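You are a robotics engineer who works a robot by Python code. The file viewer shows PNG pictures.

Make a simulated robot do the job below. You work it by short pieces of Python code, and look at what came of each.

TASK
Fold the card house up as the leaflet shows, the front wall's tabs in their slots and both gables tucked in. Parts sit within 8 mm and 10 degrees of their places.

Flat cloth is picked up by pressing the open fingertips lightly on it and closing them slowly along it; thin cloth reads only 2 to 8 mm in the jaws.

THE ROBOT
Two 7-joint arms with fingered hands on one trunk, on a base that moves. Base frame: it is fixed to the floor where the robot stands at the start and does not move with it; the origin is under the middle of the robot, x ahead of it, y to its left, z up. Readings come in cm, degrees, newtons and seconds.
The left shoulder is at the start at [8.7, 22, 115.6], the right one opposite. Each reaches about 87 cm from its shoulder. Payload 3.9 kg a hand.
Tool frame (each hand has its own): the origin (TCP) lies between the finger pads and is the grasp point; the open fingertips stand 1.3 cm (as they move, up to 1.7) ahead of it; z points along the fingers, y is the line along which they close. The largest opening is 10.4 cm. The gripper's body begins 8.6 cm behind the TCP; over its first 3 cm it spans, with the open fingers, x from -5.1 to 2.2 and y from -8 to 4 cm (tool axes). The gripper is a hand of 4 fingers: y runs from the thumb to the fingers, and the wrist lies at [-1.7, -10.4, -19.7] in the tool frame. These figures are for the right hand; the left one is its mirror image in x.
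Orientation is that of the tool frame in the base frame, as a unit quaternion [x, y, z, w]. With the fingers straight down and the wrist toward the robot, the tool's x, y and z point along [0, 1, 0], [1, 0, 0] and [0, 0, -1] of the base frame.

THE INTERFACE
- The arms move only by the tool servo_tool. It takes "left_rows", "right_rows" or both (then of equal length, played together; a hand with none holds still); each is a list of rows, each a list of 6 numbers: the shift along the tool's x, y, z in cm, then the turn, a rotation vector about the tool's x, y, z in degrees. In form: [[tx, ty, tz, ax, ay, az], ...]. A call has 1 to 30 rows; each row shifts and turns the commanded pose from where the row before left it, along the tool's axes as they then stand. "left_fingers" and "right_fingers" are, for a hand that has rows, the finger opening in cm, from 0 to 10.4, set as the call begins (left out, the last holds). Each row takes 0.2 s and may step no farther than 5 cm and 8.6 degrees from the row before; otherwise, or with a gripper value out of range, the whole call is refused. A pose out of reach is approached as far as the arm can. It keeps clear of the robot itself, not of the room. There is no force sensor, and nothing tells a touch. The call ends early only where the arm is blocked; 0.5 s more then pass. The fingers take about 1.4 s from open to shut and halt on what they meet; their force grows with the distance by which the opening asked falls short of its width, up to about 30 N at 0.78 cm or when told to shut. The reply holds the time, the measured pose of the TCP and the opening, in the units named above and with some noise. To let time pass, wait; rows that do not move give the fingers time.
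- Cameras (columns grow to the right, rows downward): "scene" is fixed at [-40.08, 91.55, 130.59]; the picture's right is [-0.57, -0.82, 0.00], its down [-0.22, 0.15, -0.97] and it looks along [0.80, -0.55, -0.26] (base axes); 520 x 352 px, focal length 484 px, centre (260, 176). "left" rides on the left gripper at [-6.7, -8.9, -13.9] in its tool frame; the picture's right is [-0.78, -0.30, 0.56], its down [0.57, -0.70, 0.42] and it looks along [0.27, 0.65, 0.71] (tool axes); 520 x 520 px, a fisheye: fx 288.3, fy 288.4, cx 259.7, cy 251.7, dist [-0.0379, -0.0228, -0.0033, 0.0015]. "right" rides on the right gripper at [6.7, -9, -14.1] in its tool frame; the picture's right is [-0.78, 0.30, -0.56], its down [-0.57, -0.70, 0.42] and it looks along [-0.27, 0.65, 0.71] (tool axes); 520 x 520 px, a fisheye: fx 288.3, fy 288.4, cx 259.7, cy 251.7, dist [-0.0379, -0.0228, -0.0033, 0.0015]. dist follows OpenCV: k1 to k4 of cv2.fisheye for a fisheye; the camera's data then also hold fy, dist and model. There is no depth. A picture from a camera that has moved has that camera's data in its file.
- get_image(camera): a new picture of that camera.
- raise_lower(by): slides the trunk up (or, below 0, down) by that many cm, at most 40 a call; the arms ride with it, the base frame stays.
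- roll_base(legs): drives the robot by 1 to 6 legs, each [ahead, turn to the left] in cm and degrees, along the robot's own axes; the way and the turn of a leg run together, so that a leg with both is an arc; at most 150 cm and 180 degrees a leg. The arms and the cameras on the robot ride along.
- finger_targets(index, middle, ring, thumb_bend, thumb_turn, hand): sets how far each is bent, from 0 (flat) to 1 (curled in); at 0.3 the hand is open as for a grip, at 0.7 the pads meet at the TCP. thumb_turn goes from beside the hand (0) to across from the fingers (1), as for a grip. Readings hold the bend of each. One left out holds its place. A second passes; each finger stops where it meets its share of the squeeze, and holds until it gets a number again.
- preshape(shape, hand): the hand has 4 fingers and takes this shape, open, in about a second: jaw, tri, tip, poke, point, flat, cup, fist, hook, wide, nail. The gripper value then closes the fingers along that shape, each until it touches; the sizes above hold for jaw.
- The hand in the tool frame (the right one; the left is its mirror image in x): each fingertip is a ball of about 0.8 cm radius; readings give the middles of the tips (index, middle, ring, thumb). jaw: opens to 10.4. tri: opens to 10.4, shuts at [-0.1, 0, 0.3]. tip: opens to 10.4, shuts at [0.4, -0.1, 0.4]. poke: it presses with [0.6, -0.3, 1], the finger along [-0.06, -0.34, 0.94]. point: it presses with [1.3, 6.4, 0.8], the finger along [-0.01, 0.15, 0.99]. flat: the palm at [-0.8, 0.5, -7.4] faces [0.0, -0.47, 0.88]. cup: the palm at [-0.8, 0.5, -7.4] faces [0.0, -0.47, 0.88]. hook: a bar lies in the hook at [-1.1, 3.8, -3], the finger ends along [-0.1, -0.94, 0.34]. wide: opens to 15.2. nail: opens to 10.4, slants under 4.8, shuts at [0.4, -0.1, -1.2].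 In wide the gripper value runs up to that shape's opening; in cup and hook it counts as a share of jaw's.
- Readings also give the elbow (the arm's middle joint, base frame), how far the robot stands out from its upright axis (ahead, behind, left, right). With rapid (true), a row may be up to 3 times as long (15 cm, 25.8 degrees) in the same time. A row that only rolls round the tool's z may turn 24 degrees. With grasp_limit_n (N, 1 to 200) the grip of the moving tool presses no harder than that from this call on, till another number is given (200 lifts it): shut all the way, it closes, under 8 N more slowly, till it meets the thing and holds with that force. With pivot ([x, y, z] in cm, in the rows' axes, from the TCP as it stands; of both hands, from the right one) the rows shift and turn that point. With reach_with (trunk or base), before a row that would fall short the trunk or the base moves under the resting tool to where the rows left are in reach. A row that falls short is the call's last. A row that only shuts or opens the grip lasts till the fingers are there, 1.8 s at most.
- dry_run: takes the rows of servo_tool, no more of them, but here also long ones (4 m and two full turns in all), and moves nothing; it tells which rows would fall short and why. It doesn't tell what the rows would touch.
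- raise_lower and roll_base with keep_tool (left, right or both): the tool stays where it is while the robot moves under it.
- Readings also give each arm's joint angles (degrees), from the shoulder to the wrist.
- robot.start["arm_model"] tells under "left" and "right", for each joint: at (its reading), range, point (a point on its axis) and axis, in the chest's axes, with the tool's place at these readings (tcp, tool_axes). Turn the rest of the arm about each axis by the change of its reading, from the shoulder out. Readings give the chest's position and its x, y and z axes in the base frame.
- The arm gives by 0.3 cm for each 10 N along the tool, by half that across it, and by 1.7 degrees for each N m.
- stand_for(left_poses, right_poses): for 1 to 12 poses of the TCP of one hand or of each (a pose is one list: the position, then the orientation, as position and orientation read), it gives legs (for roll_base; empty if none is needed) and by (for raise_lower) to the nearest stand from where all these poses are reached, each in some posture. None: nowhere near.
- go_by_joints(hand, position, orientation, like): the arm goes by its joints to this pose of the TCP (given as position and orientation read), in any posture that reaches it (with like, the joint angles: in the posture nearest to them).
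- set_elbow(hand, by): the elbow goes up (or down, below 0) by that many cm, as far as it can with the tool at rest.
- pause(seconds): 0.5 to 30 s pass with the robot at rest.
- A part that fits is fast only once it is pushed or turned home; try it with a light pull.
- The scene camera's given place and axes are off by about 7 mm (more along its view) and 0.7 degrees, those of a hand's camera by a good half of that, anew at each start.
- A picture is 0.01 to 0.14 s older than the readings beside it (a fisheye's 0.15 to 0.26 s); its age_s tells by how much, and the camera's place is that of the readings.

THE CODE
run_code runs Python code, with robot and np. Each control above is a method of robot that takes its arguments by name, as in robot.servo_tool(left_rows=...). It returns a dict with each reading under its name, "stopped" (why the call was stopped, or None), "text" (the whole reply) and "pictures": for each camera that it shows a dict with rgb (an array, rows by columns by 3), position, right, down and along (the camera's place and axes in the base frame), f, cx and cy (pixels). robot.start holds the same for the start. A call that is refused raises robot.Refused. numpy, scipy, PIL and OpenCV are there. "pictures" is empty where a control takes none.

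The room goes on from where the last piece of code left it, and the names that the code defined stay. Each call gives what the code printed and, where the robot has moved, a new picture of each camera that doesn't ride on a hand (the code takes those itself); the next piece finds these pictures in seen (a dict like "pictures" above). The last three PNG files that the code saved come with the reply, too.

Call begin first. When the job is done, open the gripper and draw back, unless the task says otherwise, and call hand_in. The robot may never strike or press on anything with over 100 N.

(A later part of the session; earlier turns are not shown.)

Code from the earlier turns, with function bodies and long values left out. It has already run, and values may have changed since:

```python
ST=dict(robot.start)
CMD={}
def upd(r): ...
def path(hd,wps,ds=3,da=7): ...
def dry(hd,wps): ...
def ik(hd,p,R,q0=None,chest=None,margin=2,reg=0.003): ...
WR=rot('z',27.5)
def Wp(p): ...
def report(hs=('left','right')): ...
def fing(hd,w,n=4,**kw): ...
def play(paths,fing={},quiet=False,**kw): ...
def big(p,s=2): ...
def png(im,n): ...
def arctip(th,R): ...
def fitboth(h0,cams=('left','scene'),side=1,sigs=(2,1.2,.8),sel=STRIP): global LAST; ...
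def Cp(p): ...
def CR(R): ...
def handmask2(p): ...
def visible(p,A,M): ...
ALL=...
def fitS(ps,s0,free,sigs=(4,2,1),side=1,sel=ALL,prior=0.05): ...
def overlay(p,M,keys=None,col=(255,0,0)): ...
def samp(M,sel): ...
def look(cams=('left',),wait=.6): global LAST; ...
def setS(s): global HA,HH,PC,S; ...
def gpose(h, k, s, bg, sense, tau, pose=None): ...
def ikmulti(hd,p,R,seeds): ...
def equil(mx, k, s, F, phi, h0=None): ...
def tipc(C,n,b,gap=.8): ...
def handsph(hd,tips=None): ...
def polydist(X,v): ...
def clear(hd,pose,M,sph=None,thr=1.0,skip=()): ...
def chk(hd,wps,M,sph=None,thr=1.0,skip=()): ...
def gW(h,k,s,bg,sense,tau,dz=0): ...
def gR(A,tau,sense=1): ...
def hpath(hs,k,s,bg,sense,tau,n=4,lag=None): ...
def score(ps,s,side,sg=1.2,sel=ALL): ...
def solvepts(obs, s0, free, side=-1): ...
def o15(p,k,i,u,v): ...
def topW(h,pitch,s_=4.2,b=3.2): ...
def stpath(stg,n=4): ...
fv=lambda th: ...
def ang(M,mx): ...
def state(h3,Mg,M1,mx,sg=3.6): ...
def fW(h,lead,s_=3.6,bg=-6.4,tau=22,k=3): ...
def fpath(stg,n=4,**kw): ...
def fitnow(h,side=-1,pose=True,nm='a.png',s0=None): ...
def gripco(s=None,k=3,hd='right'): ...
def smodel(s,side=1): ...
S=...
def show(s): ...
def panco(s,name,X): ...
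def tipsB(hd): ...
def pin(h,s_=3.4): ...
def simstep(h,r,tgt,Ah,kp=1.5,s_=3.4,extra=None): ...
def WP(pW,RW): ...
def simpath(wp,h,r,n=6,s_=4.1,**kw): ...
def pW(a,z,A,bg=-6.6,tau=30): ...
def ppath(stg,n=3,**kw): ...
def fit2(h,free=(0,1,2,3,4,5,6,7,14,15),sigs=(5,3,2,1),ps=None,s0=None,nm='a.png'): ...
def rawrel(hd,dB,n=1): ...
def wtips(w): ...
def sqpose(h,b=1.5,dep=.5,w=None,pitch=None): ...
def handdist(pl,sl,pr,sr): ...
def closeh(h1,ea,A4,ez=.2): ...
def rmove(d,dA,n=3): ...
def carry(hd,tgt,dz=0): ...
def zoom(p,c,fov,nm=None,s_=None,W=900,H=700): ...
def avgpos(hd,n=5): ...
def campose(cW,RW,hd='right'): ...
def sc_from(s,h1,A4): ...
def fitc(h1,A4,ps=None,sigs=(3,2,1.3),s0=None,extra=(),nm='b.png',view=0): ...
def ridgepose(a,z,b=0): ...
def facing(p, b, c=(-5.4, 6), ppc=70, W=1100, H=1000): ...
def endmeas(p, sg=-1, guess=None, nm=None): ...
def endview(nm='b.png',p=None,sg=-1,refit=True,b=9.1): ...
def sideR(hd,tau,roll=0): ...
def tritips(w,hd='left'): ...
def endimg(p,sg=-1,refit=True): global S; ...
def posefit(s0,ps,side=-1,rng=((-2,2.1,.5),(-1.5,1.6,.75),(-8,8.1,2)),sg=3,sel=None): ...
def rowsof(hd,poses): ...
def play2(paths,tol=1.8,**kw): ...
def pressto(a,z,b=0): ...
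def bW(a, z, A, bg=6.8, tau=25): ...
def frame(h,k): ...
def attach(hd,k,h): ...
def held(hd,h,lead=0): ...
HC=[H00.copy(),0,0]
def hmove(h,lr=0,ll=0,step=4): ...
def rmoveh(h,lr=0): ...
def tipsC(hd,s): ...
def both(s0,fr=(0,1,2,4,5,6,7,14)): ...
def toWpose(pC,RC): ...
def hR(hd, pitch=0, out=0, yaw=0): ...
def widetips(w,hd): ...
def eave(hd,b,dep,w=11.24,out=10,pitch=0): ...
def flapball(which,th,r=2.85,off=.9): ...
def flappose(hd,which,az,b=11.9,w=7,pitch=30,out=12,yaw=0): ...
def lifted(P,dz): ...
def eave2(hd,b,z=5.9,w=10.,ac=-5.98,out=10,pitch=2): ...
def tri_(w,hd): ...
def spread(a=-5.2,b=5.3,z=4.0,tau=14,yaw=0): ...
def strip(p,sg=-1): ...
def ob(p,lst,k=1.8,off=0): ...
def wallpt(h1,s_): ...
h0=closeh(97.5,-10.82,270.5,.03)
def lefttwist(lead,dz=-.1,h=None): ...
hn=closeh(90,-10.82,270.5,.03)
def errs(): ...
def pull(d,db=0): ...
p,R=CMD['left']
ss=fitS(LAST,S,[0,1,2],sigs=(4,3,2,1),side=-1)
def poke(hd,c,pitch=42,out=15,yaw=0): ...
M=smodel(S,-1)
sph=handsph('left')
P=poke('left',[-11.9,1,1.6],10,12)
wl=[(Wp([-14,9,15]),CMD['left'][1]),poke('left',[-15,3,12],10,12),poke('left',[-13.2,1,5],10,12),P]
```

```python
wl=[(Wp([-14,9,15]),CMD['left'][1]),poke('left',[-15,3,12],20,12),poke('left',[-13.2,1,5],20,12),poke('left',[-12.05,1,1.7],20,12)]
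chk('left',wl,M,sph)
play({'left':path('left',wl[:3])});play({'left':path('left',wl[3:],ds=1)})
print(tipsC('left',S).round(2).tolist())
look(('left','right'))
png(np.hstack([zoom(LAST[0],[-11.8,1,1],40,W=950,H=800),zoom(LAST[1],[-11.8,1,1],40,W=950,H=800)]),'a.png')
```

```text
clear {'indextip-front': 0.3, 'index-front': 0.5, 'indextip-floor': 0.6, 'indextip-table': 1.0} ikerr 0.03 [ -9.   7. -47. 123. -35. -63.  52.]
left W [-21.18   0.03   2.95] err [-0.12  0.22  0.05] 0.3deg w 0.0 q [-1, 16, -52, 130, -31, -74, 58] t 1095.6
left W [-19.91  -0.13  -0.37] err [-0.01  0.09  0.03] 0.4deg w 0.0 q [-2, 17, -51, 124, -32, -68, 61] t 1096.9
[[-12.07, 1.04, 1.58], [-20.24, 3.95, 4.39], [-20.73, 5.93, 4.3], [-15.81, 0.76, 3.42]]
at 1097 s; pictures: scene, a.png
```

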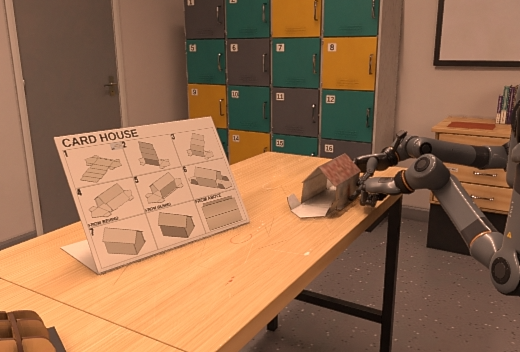

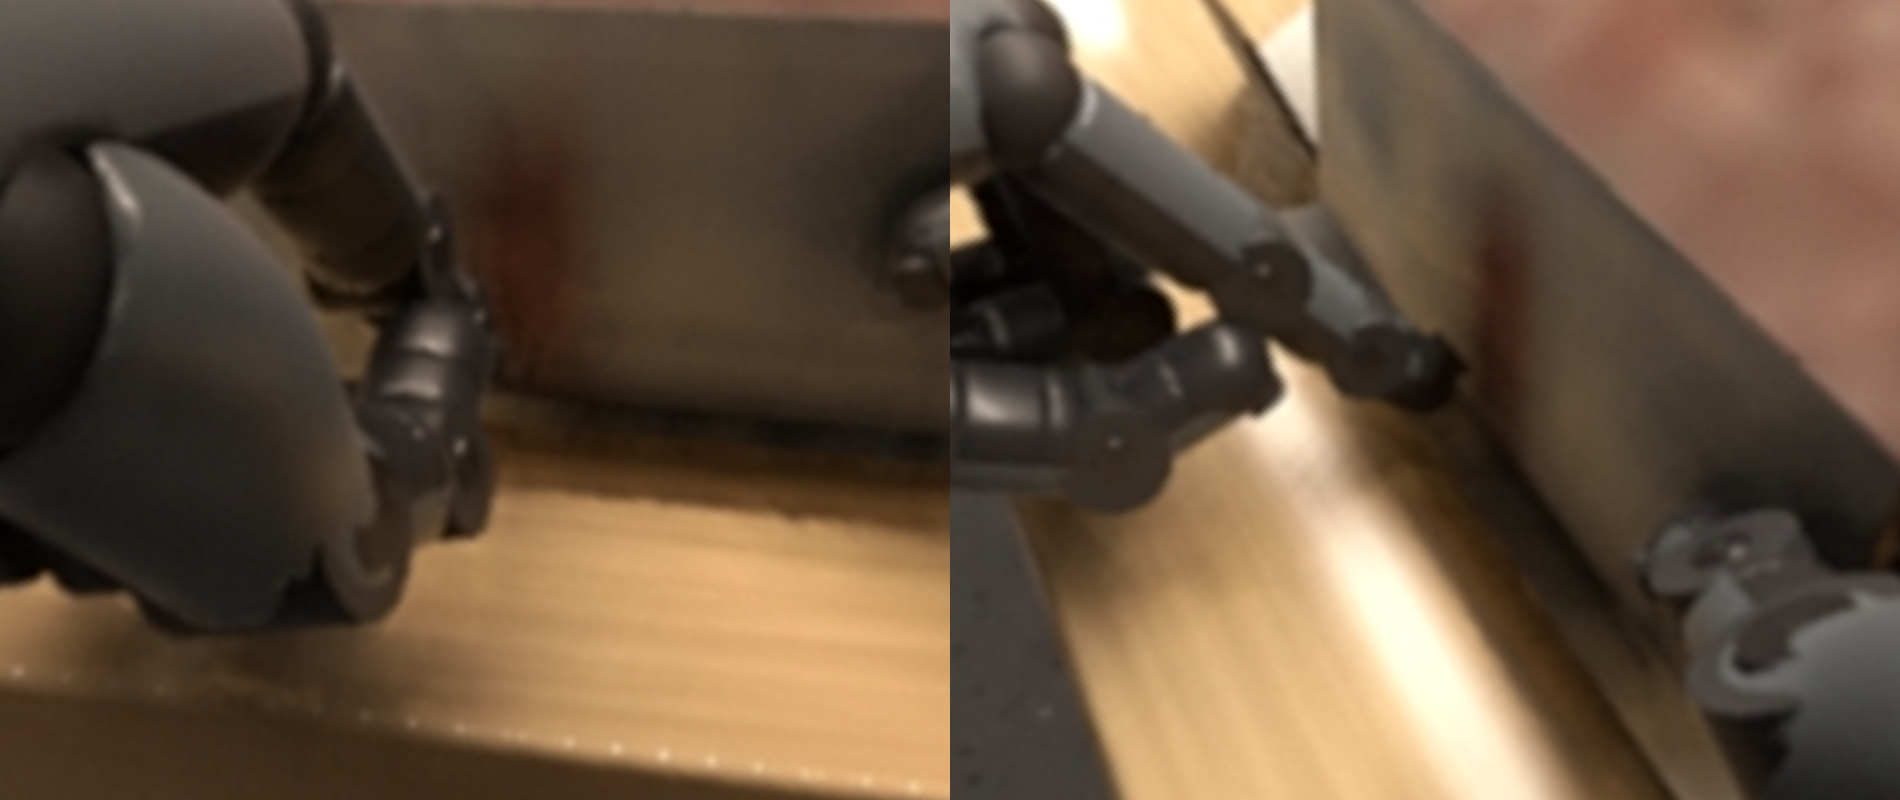

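```python
T0=np.array(ST['left_fingertips']).copy()
def poke(hd,c,pitch=20,out=12,yaw=0):
    R=hR(hd,pitch,out,yaw);return toWpose(np.array(c,float)-R@T0[0],R)
for z in (1.3,.9,.5,.2):
    play({'left':path('left',[poke('left',[-11.85,1,z])],ds=.3)},quiet=True);print(z,errs(),tipsC('left',S)[0].round(2))
for i in range(3):
    rmove([0,0,.3],0);print(errs(),tipsC('left',S)[0].round(2))
look(('left','right'))
png(np.hstack([big(p,1.8)['rgb'] for p in LAST]),'a.png')
```

```text
1.3 {'left': array([-0.06,  0.01,  0.27]), 'right': array([-0.06, -0.03,  0.01])} [-11.91   0.98   1.57]
0.9 {'left': array([-0.09,  0.01,  0.08]), 'right': array([-0.06, -0.04, -0.01])} [-11.83   0.93   1.12]
0.5 {'left': array([-0.06, -0.05,  0.15]), 'right': array([-0.06, -0.04, -0.  ])} [-11.55   0.84   1.1 ]
0.2 {'left': array([-0.09,  0.09,  0.13]), 'right': array([-0.05, -0.05,  0.01])} [-11.57   1.05   0.9 ]
right W [-13.36  -9.13   4.6 ] err [ 0.07 -0.05  0.07] 0.5deg w 0.0 q [4, 48, -24, 125, 51, -37, 61] t 1101.5
{'left': array([-0.09,  0.09,  0.13]), 'right': array([ 0.07, -0.05,  0.07])} [-11.76   1.02   0.9 ]
right W [-13.35  -9.15   4.79] err [ 0.07 -0.06 -0.04] 0.5deg w 0.0 q [5, 48, -24, 125, 51, -38, 62] t 1102.1
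{'left': array([-0.09,  0.1 ,  0.14]), 'right': array([ 0.07, -0.06, -0.04])} [-11.68   1.02   0.76]
right W [-13.33  -9.13   5.03] err [ 0.09 -0.05 -0.1 ] 0.3deg w 0.0 q [5, 48, -24, 126, 51, -38, 62] t 1102.8
{'left': array([-0.04, -0.08,  0.2 ]), 'right': array([ 0.09, -0.05, -0.1 ])} [-11.64   0.85   0.85]
at 1103 s; pictures: scene, a.png
```

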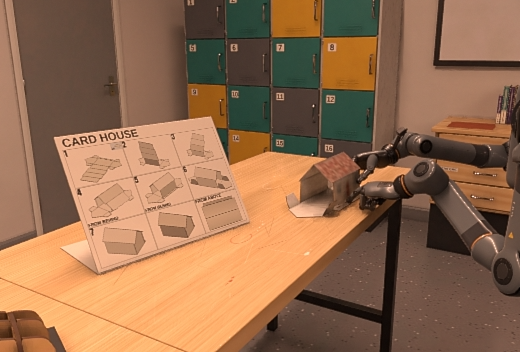

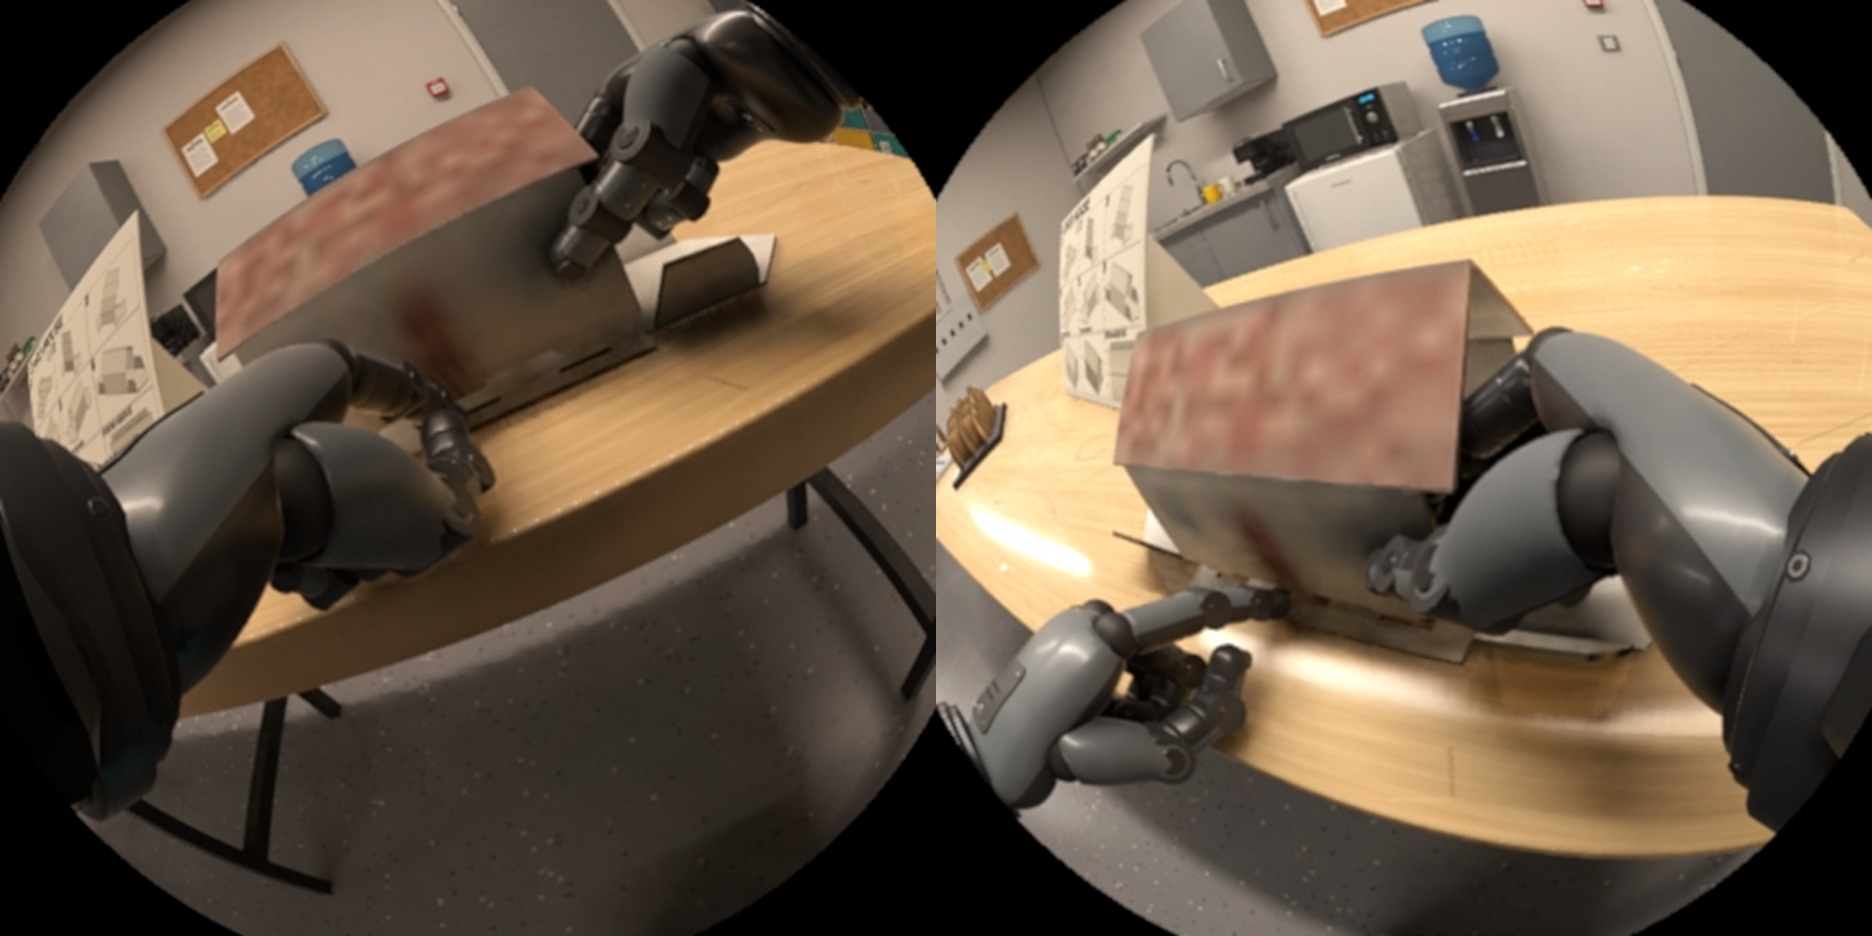

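```python
play({'left':path('left',[poke('left',[-12.2,1,1.6]),poke('left',[-13.5,1,5]),poke('left',[-15,3,12])],ds=1.5)})
play({'left':path('left',[(Wp([-14,10,15]),WR@hR('left',5,30))])})
upd(robot.preshape(shape='tri',hand='left'));fing('left',3.5,4)
G=bW(*wallpt(96,5.0),96,bg=6.8,tau=35);pre=(G[0]-G[1][:,2]*6.5,G[1])
wl=[lifted(pre,4),pre];chk('left',wl,M)
play({'left':path('left',wl)})
look(('left','right'))
s0=S.copy();s0[:3]=[-2,-2.5,-3];s0[4:8]=np.cumsum(closeh(96,-10.8,268,.9))
ss=fitS(LAST,s0,[0,1,2],sigs=(5,3,2),side=-1,sel={k:v for k,v in ALL.items() if k.startswith(('gable','flap','floor'))});show(ss)
ss=fitS(LAST,ss,[0,1,2,4,5,6,7],sigs=(4,3,2,1),side=-1);show(ss)
png(np.hstack([overlay(big(p,1.8),smodel(ss,-1)) for p in LAST]),'a.png')
```

```text
left W [-22.9    1.94  10.02] err [-0.12  0.05 -0.03] 0.3deg w 0.0 q [2, 14, -50, 140, -28, -87, 51] t 1105.7
left W [-14.01  10.1   15.05] err [-0.01  0.1   0.05] 0.5deg w 0.0 q [16, 13, -11, 135, 24, -95, 45] t 1107.2
clear {} ikerr 0.0 [ 20.   6.   4. 105.  48. -71.  26.]
left W [-2.8   9.91  9.08] err [-0.11  0.03  0.04] 0.3deg w 3.3 q [19, 13, 0, 106, 52, -66, 30] t 1112.1
pose [-2.96 -1.83 -3.8   0.28] h [96.  33.  91.4 47.6] A [ 96.  129.  220.4 268. ] g [2. 3.] fl [69. 68. 67. 64.] tilt [0. 0.]
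pose [-3.12 -1.56 -3.35  0.28] h [98.5 25.6 97.5 50.7] A [ 98.5 124.  221.5 272.2] g [2. 3.] fl [69. 68. 67. 64.] tilt [0. 0.]
at 1113 s; pictures: scene, a.png
```

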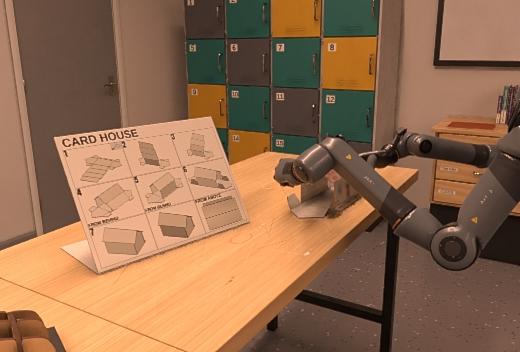

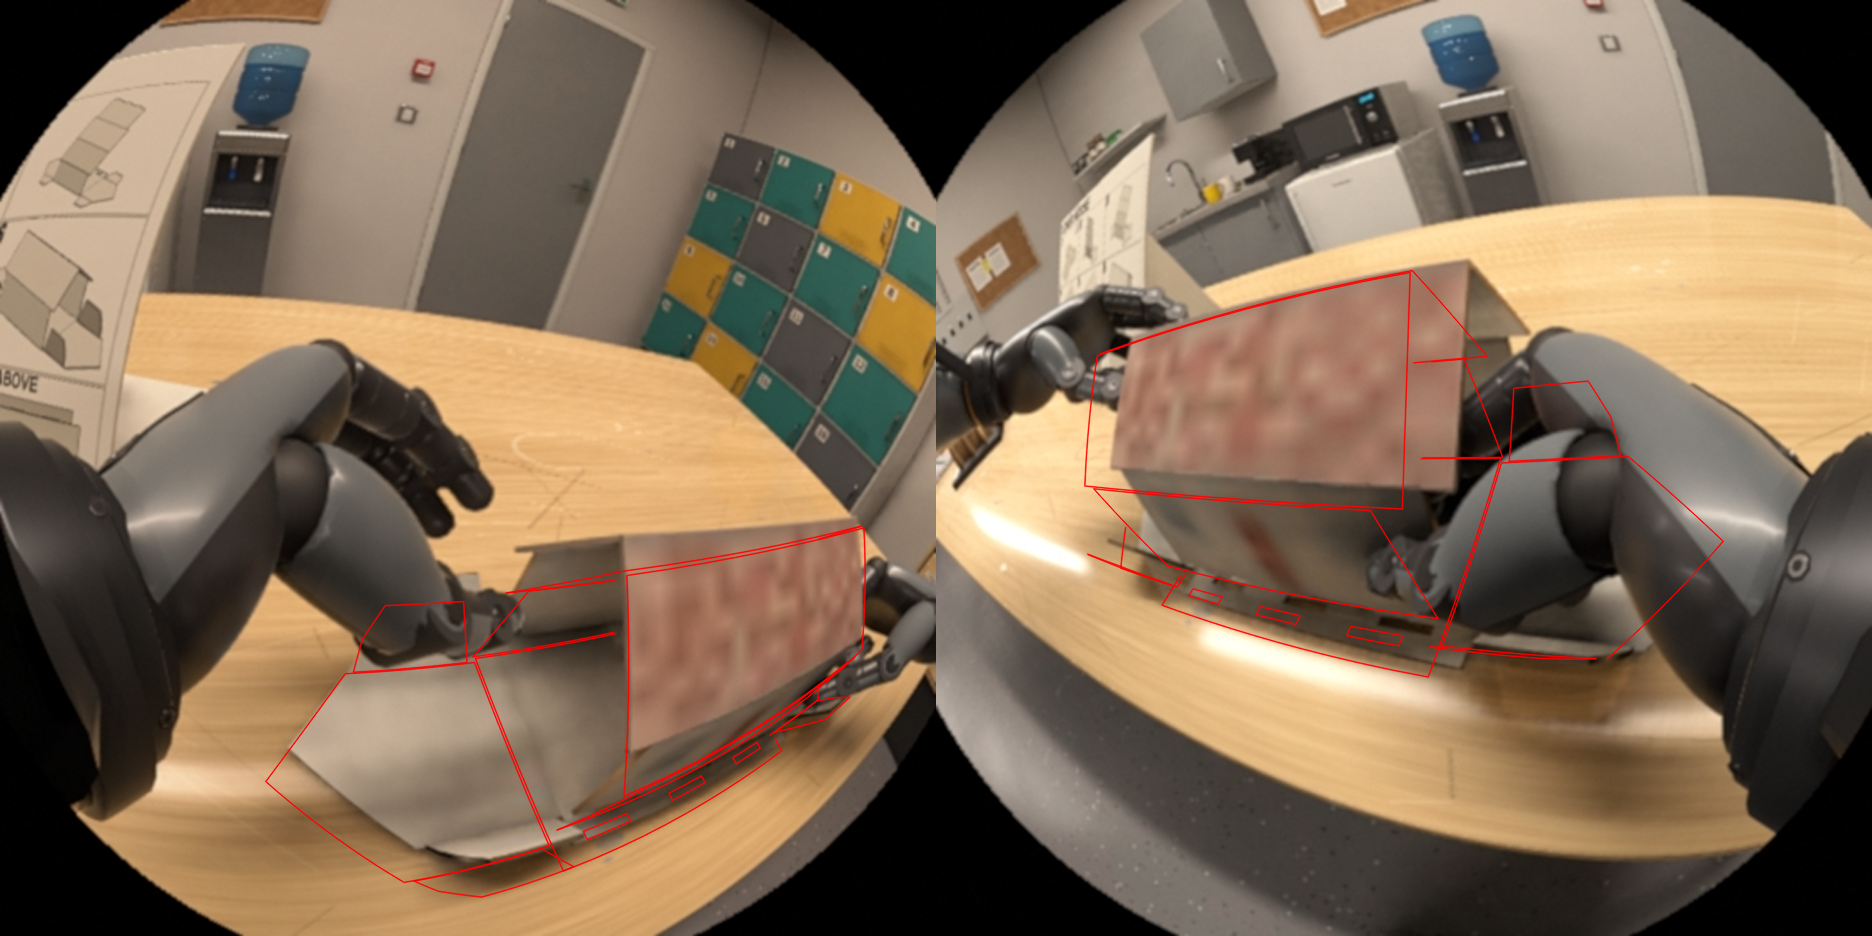

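```python
L_,R_=LAST
obs=ob(R_,[('roof2',3,1468,260),('roof2',2,1455,490),('roof2',1,1111,465),('roof2',0,1128,338),('roof1',3,1529,333),('floor',2,1464,668),('floor',3,1177,585)],off=936)
obs+=ob(L_,[('roof1',0,516,549),('roof2',0,620,537),('roof2',1,630,750),('roof2',2,865,645),('roof2',3,866,522),('gableL',2,289,749),('gableL',3,420,848),('front',1,573,810)])
s0=S.copy();s0[:3]=[-1.5,-2.5,-6]
ss=solvepts(obs,s0,[0,1,2,4,5,6,7,8]);show(ss)
s2=fitS(LAST,ss,[0,1,2,4,5,6,7,8],sigs=(2,1),side=-1);show(s2)
png(np.hstack([overlay(big(p,1.8),smodel(s2,-1)) for p in LAST]),'a.png')
print(pin(np.diff(np.r_[0,s2[4:8]])))
```

```text
rms 1.94
pose [-2.26 -3.22 -5.45  0.28] h [90.5 39.3 89.6 45.8] A [ 90.5 129.8 219.4 265.2] g [-1.  3.] fl [69. 68. 67. 64.] tilt [0. 0.]
pose [-2.53 -3.14 -5.35  0.28] h [84.5 47.6 84.  46.6] A [ 84.5 132.1 216.1 262.7] g [3. 3.] fl [69. 68. 67. 64.] tilt [0. 0.]
(array([-10.22,   4.81]), np.float64(262.66763300209163), array([-10.69,   1.13]))
at 1113 s; pictures: a.png
```

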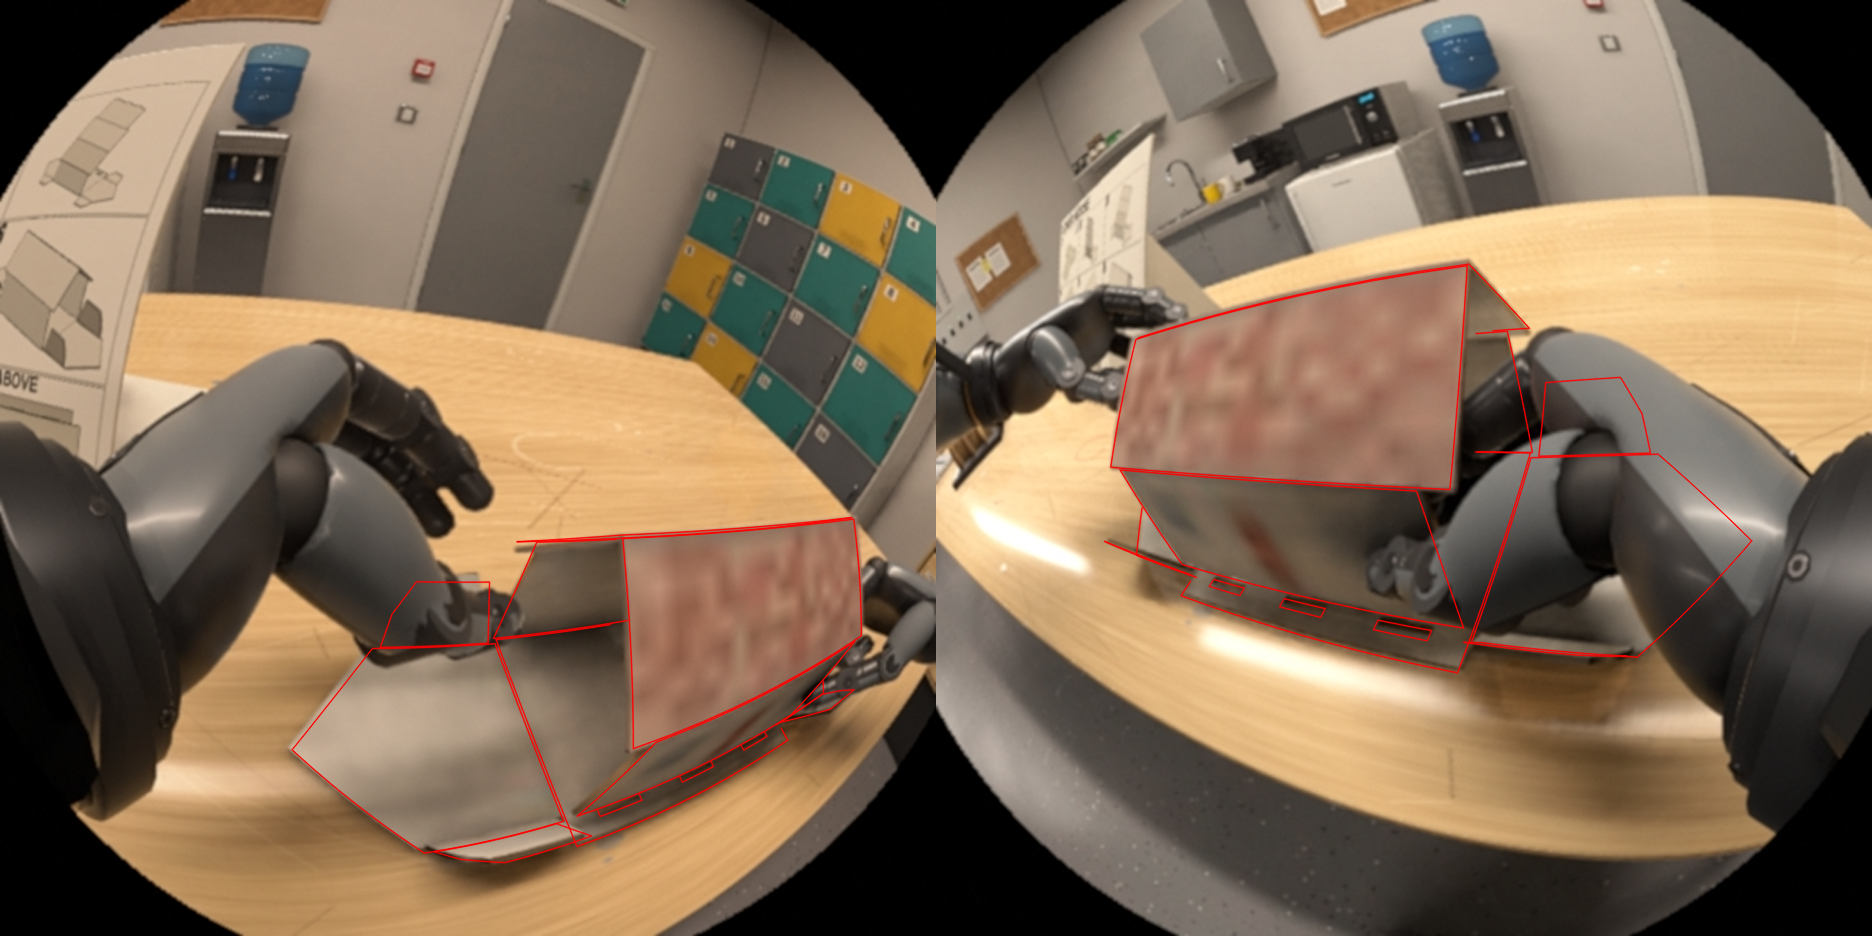

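```python
s2[:3]=[-2.35,-3.18,-5.4];s2[4:8]=np.cumsum([88.5,42,87.5,46]);setS(s2);M=smodel(S,-1)
G=bW(*wallpt(88.5,5.0),88.5,bg=6.8,tau=35);G=(G[0]+WR@[.15,0,0],G[1]);pre=(G[0]-G[1][:,2]*6,G[1])
chk('left',[pre,G],M)
play({'left':path('left',[pre])});play({'left':path('left',[G],ds=1)})
look(('left','right'))
ss=fitS(LAST,S,[0,1,2,4,5,6,7],sigs=(3,2,1),side=-1);show(ss);print(tipsC('left',ss).round(2).tolist())
png(np.hstack([overlay(big(p,1.8),smodel(ss,-1)) for p in LAST]),'b.png')
fing('left',0,7,grasp_limit_n=30);report();
look(('left','right'))
sL,sR,s=both(ss,fr=(0,1,2,4,5,6,7));print(tipsC('left',s).round(2).tolist(),tipsC('right',s).round(2).tolist())
```

```text
pose [-2.35 -3.18 -5.4   0.28] h [88.5 42.  87.5 46. ] A [ 88.5 130.5 218.  264. ] g [3. 3.] fl [69. 68. 67. 64.] tilt [0. 0.]
clear {'thumbtip-roof1': 0.9, 'ring-flapLb': -0.0} ikerr 0.0 [ 26.  10.  -6.  95.  50. -66.  33.]
left W [-0.76  8.77  9.  ] err [-0.07  0.06  0.2 ] 0.4deg w 3.3 q [28, 15, -1, 96, 56, -72, 33] t 1113.5
left W [-1.29  3.86  5.49] err [-0.04  0.03  0.13] 0.2deg w 3.3 q [26, 14, -9, 95, 53, -64, 35] t 1115.1
pose [-2.45 -3.23 -5.85  0.28] h [86.5 46.2 83.7 47.1] A [ 86.5 132.8 216.4 263.5] g [3. 3.] fl [69. 68. 67. 64.] tilt [0. 0.]
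[[2.95, 6.3, 5.92], [2.87, 7.44, 4.26], [-0.35, 13.33, 6.18], [-2.28, 6.84, 5.41]]
left W [-1.31  3.84  5.51] err [-0.06  0.    0.15] 0.2deg w 0.01 q [26, 14, -9, 95, 52, -64, 35] t 1118.4
right W [-13.38  -9.12   5.06] err [ 0.04 -0.03 -0.07] 0.4deg w 0.0 q [5, 48, -24, 126, 51, -38, 62] t 1118.4
pose [-2.34 -3.04 -5.69  0.28] h [88.8 42.1 85.5 50.8] A [ 88.8 130.9 216.4 267.2] g [3. 3.] fl [69. 68. 67. 64.] tilt [0. 0.]
    [[0.15, 0.17], [0.3, 7.14], [-4.39, 12.56], [-10.16, 8.31], [-10.5, 1.48]]
pose [-2.47 -3.17 -5.09  0.28] h [87.6 42.1 86.7 45.3] A [ 87.6 129.7 216.3 261.6] g [3. 3.] fl [69. 68. 67. 64.] tilt [0. 0.]
    [[0.15, 0.17], [0.44, 7.13], [-4.13, 12.65], [-9.91, 8.41], [-10.91, 1.64]]
pose [-2.34 -3.06 -5.82  0.28] h [89.  41.7 86.1 46.7] A [ 89.  130.7 216.9 263.5] g [3. 3.] fl [69. 68. 67. 64.] tilt [0. 0.]
    [[0.15, 0.17], [0.27, 7.14], [-4.41, 12.57], [-10.15, 8.27], [-10.92, 1.48]]
[[0.8, 6.27, 5.81], [0.75, 7.32, 4.39], [-0.12, 13.93, 6.71], [-0.5, 6.85, 5.33]] [[-9.62, -6.47, 5.43], [-9.86, -7.43, 3.94], [-10.33, -14.11, 6.08], [-11.08, -6.93, 4.91]]
at 1119 s; pictures: scene, b.png, a.png
```

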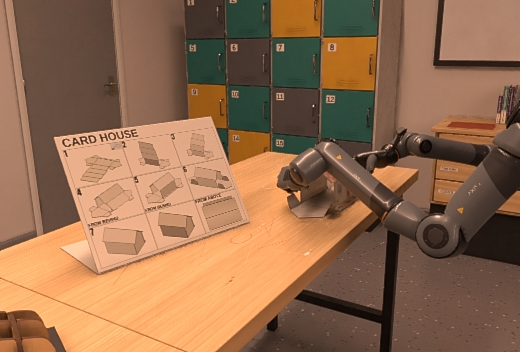

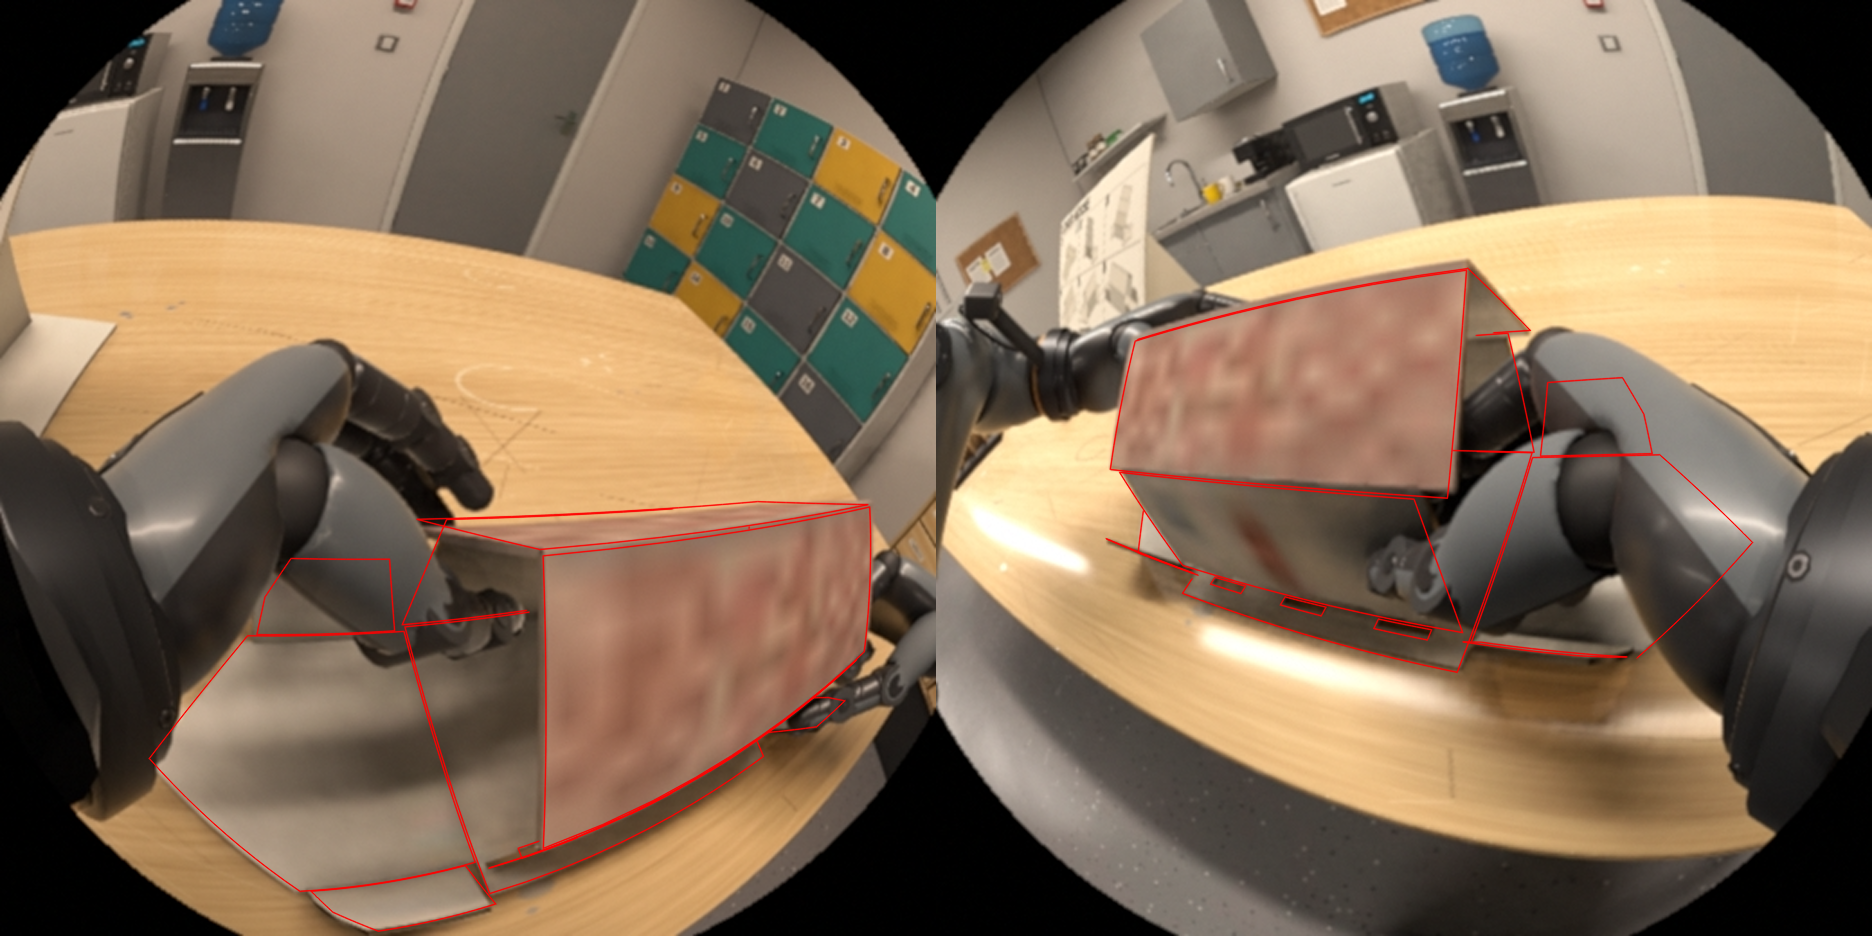

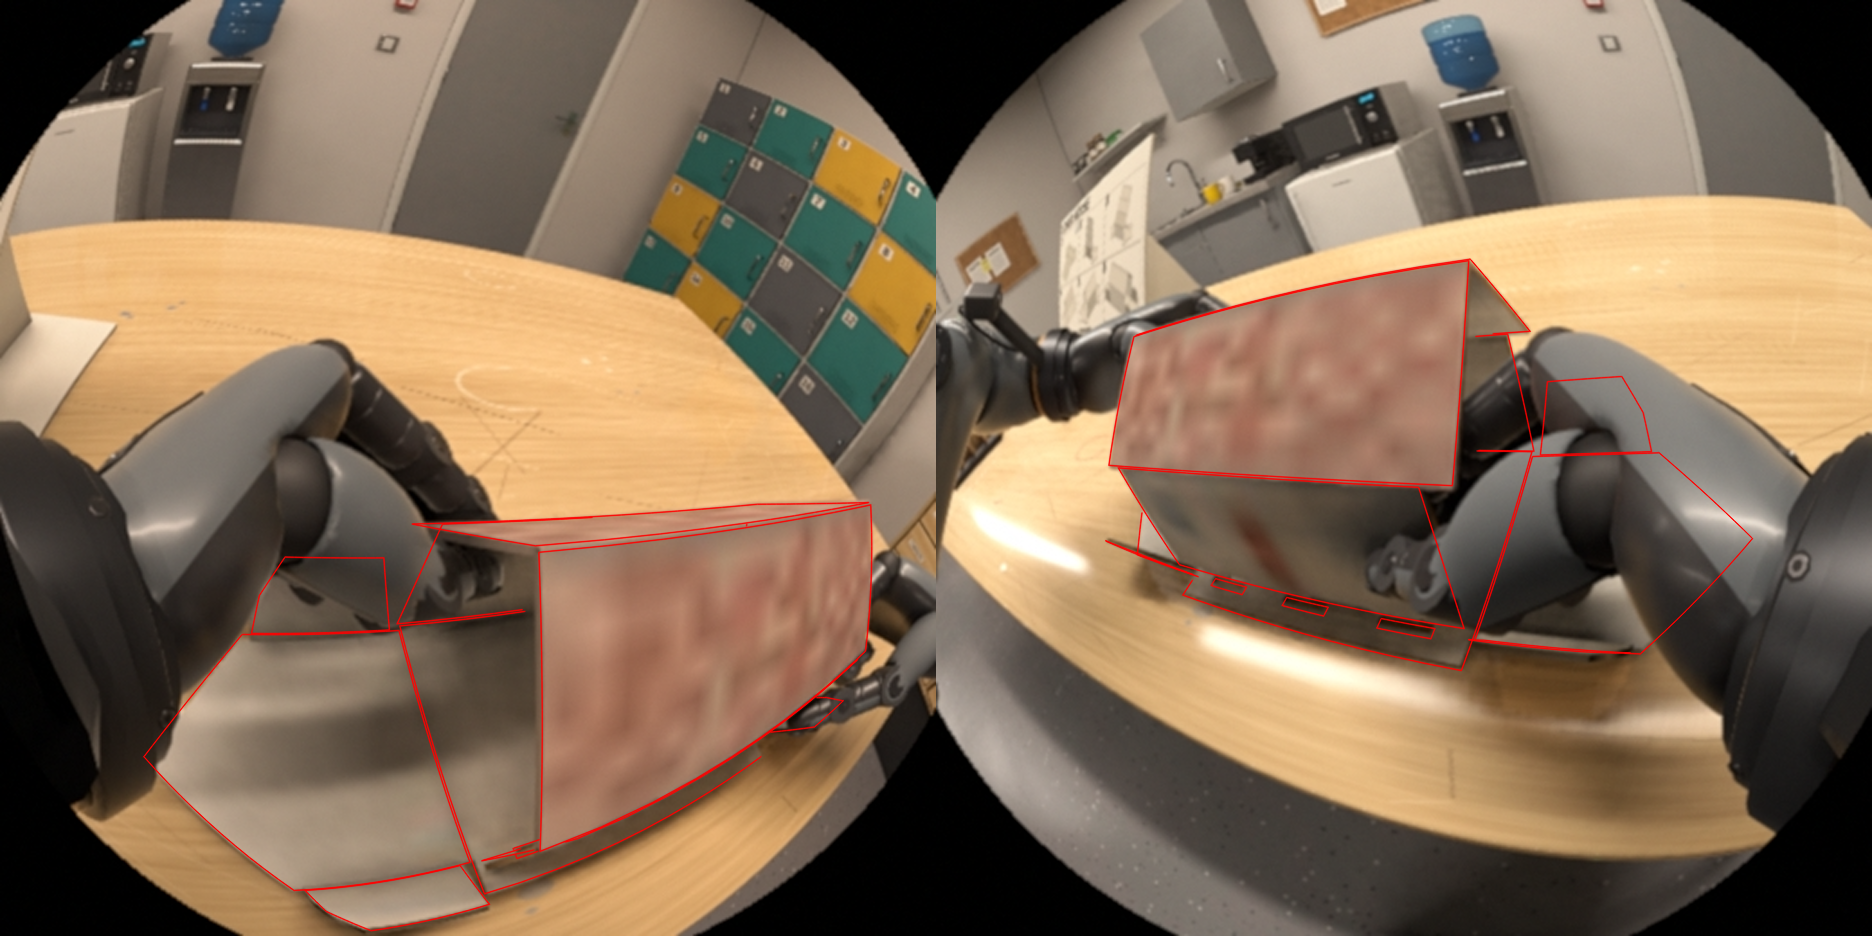

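```python
s[:3]=[-2.37,-3.1,-5.55];h0=closeh(88.8,-10.85,263.8,.8);s[4:8]=np.cumsum(h0);setS(s)
attach('left',0,h0);attach('right',3,h0);HC[:]=[h0,0,0]
h=closeh(90,-10.8,270.3,.5);print(h0,h)
hmove(h,4,-7,step=2)
look(('left','right'))
s0=S.copy();s0[4:8]=np.cumsum([91,45,82,52]);s0[14]=.7
sL,sR,s=both(s0)
print(tipsC('left',s).round(2).tolist(),tipsC('right',s).round(2).tolist())
png(np.hstack([zoom(LAST[0],[-10.8,6,1],25,W=950,H=700),zoom(LAST[1],[-10.8,0,.5],50,W=950,H=700)]),'b.png')
```

```text
pose [-2.37 -3.1  -5.55  0.28] h [88.8 43.6 87.  44.5] A [ 88.8 132.4 219.3 263.8] g [3. 3.] fl [69. 68. 67. 64.] tilt [0. 0.]
[88.8  43.59 86.96 44.45] [90.   47.53 79.84 52.93]
left W [-1.48  3.62  5.36] err [-0.14 -0.22 -0.  ] 0.4deg w 0.01 q [28, 14, -9, 93, 53, -68, 39] t 1120.3
right W [-13.7   -8.93   4.8 ] err [ 0.17  0.11 -0.05] 0.4deg w 0.0 q [0, 45, -25, 126, 44, -29, 56] t 1120.3
pose [-2.52 -3.18 -5.27  0.28] h [91.1 46.5 79.  57.6] A [ 91.1 137.7 216.7 274.3] g [3. 3.] fl [69. 68. 67. 64.] tilt [1.6 0. ]
    [[0.15, 0.17], [0.01, 7.14], [-5.29, 11.97], [-11.04, 7.69], [-10.53, 0.86]]
pose [-2.16 -2.6  -5.09  0.28] h [86.3 45.6 83.8 49.7] A [ 86.3 131.9 215.6 265.4] g [3. 3.] fl [69. 68. 67. 64.] tilt [-1.7  0. ]
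    [[0.15, 0.17], [0.6, 7.13], [-4.19, 12.46], [-10.01, 8.28], [-10.57, 1.47]]
pose [-2.52 -3.18 -5.35  0.28] h [89.9 46.1 81.9 54.4] A [ 89.9 136.1 217.9 272.3] g [3. 3.] fl [69. 68. 67. 64.] tilt [0.1 0. ]
    [[0.15, 0.17], [0.16, 7.14], [-5.01, 12.12], [-10.66, 7.71], [-10.38, 0.87]]
[[0.82, 6.2, 5.67], [0.88, 7.23, 4.24], [0.15, 13.82, 6.64], [-0.44, 6.76, 5.25]] [[-10.0, -6.01, 5.26], [-9.91, -7.05, 3.76], [-10.83, -13.71, 5.77], [-11.32, -6.53, 4.55]]
at 1121 s; pictures: scene, a.png, b.png
```

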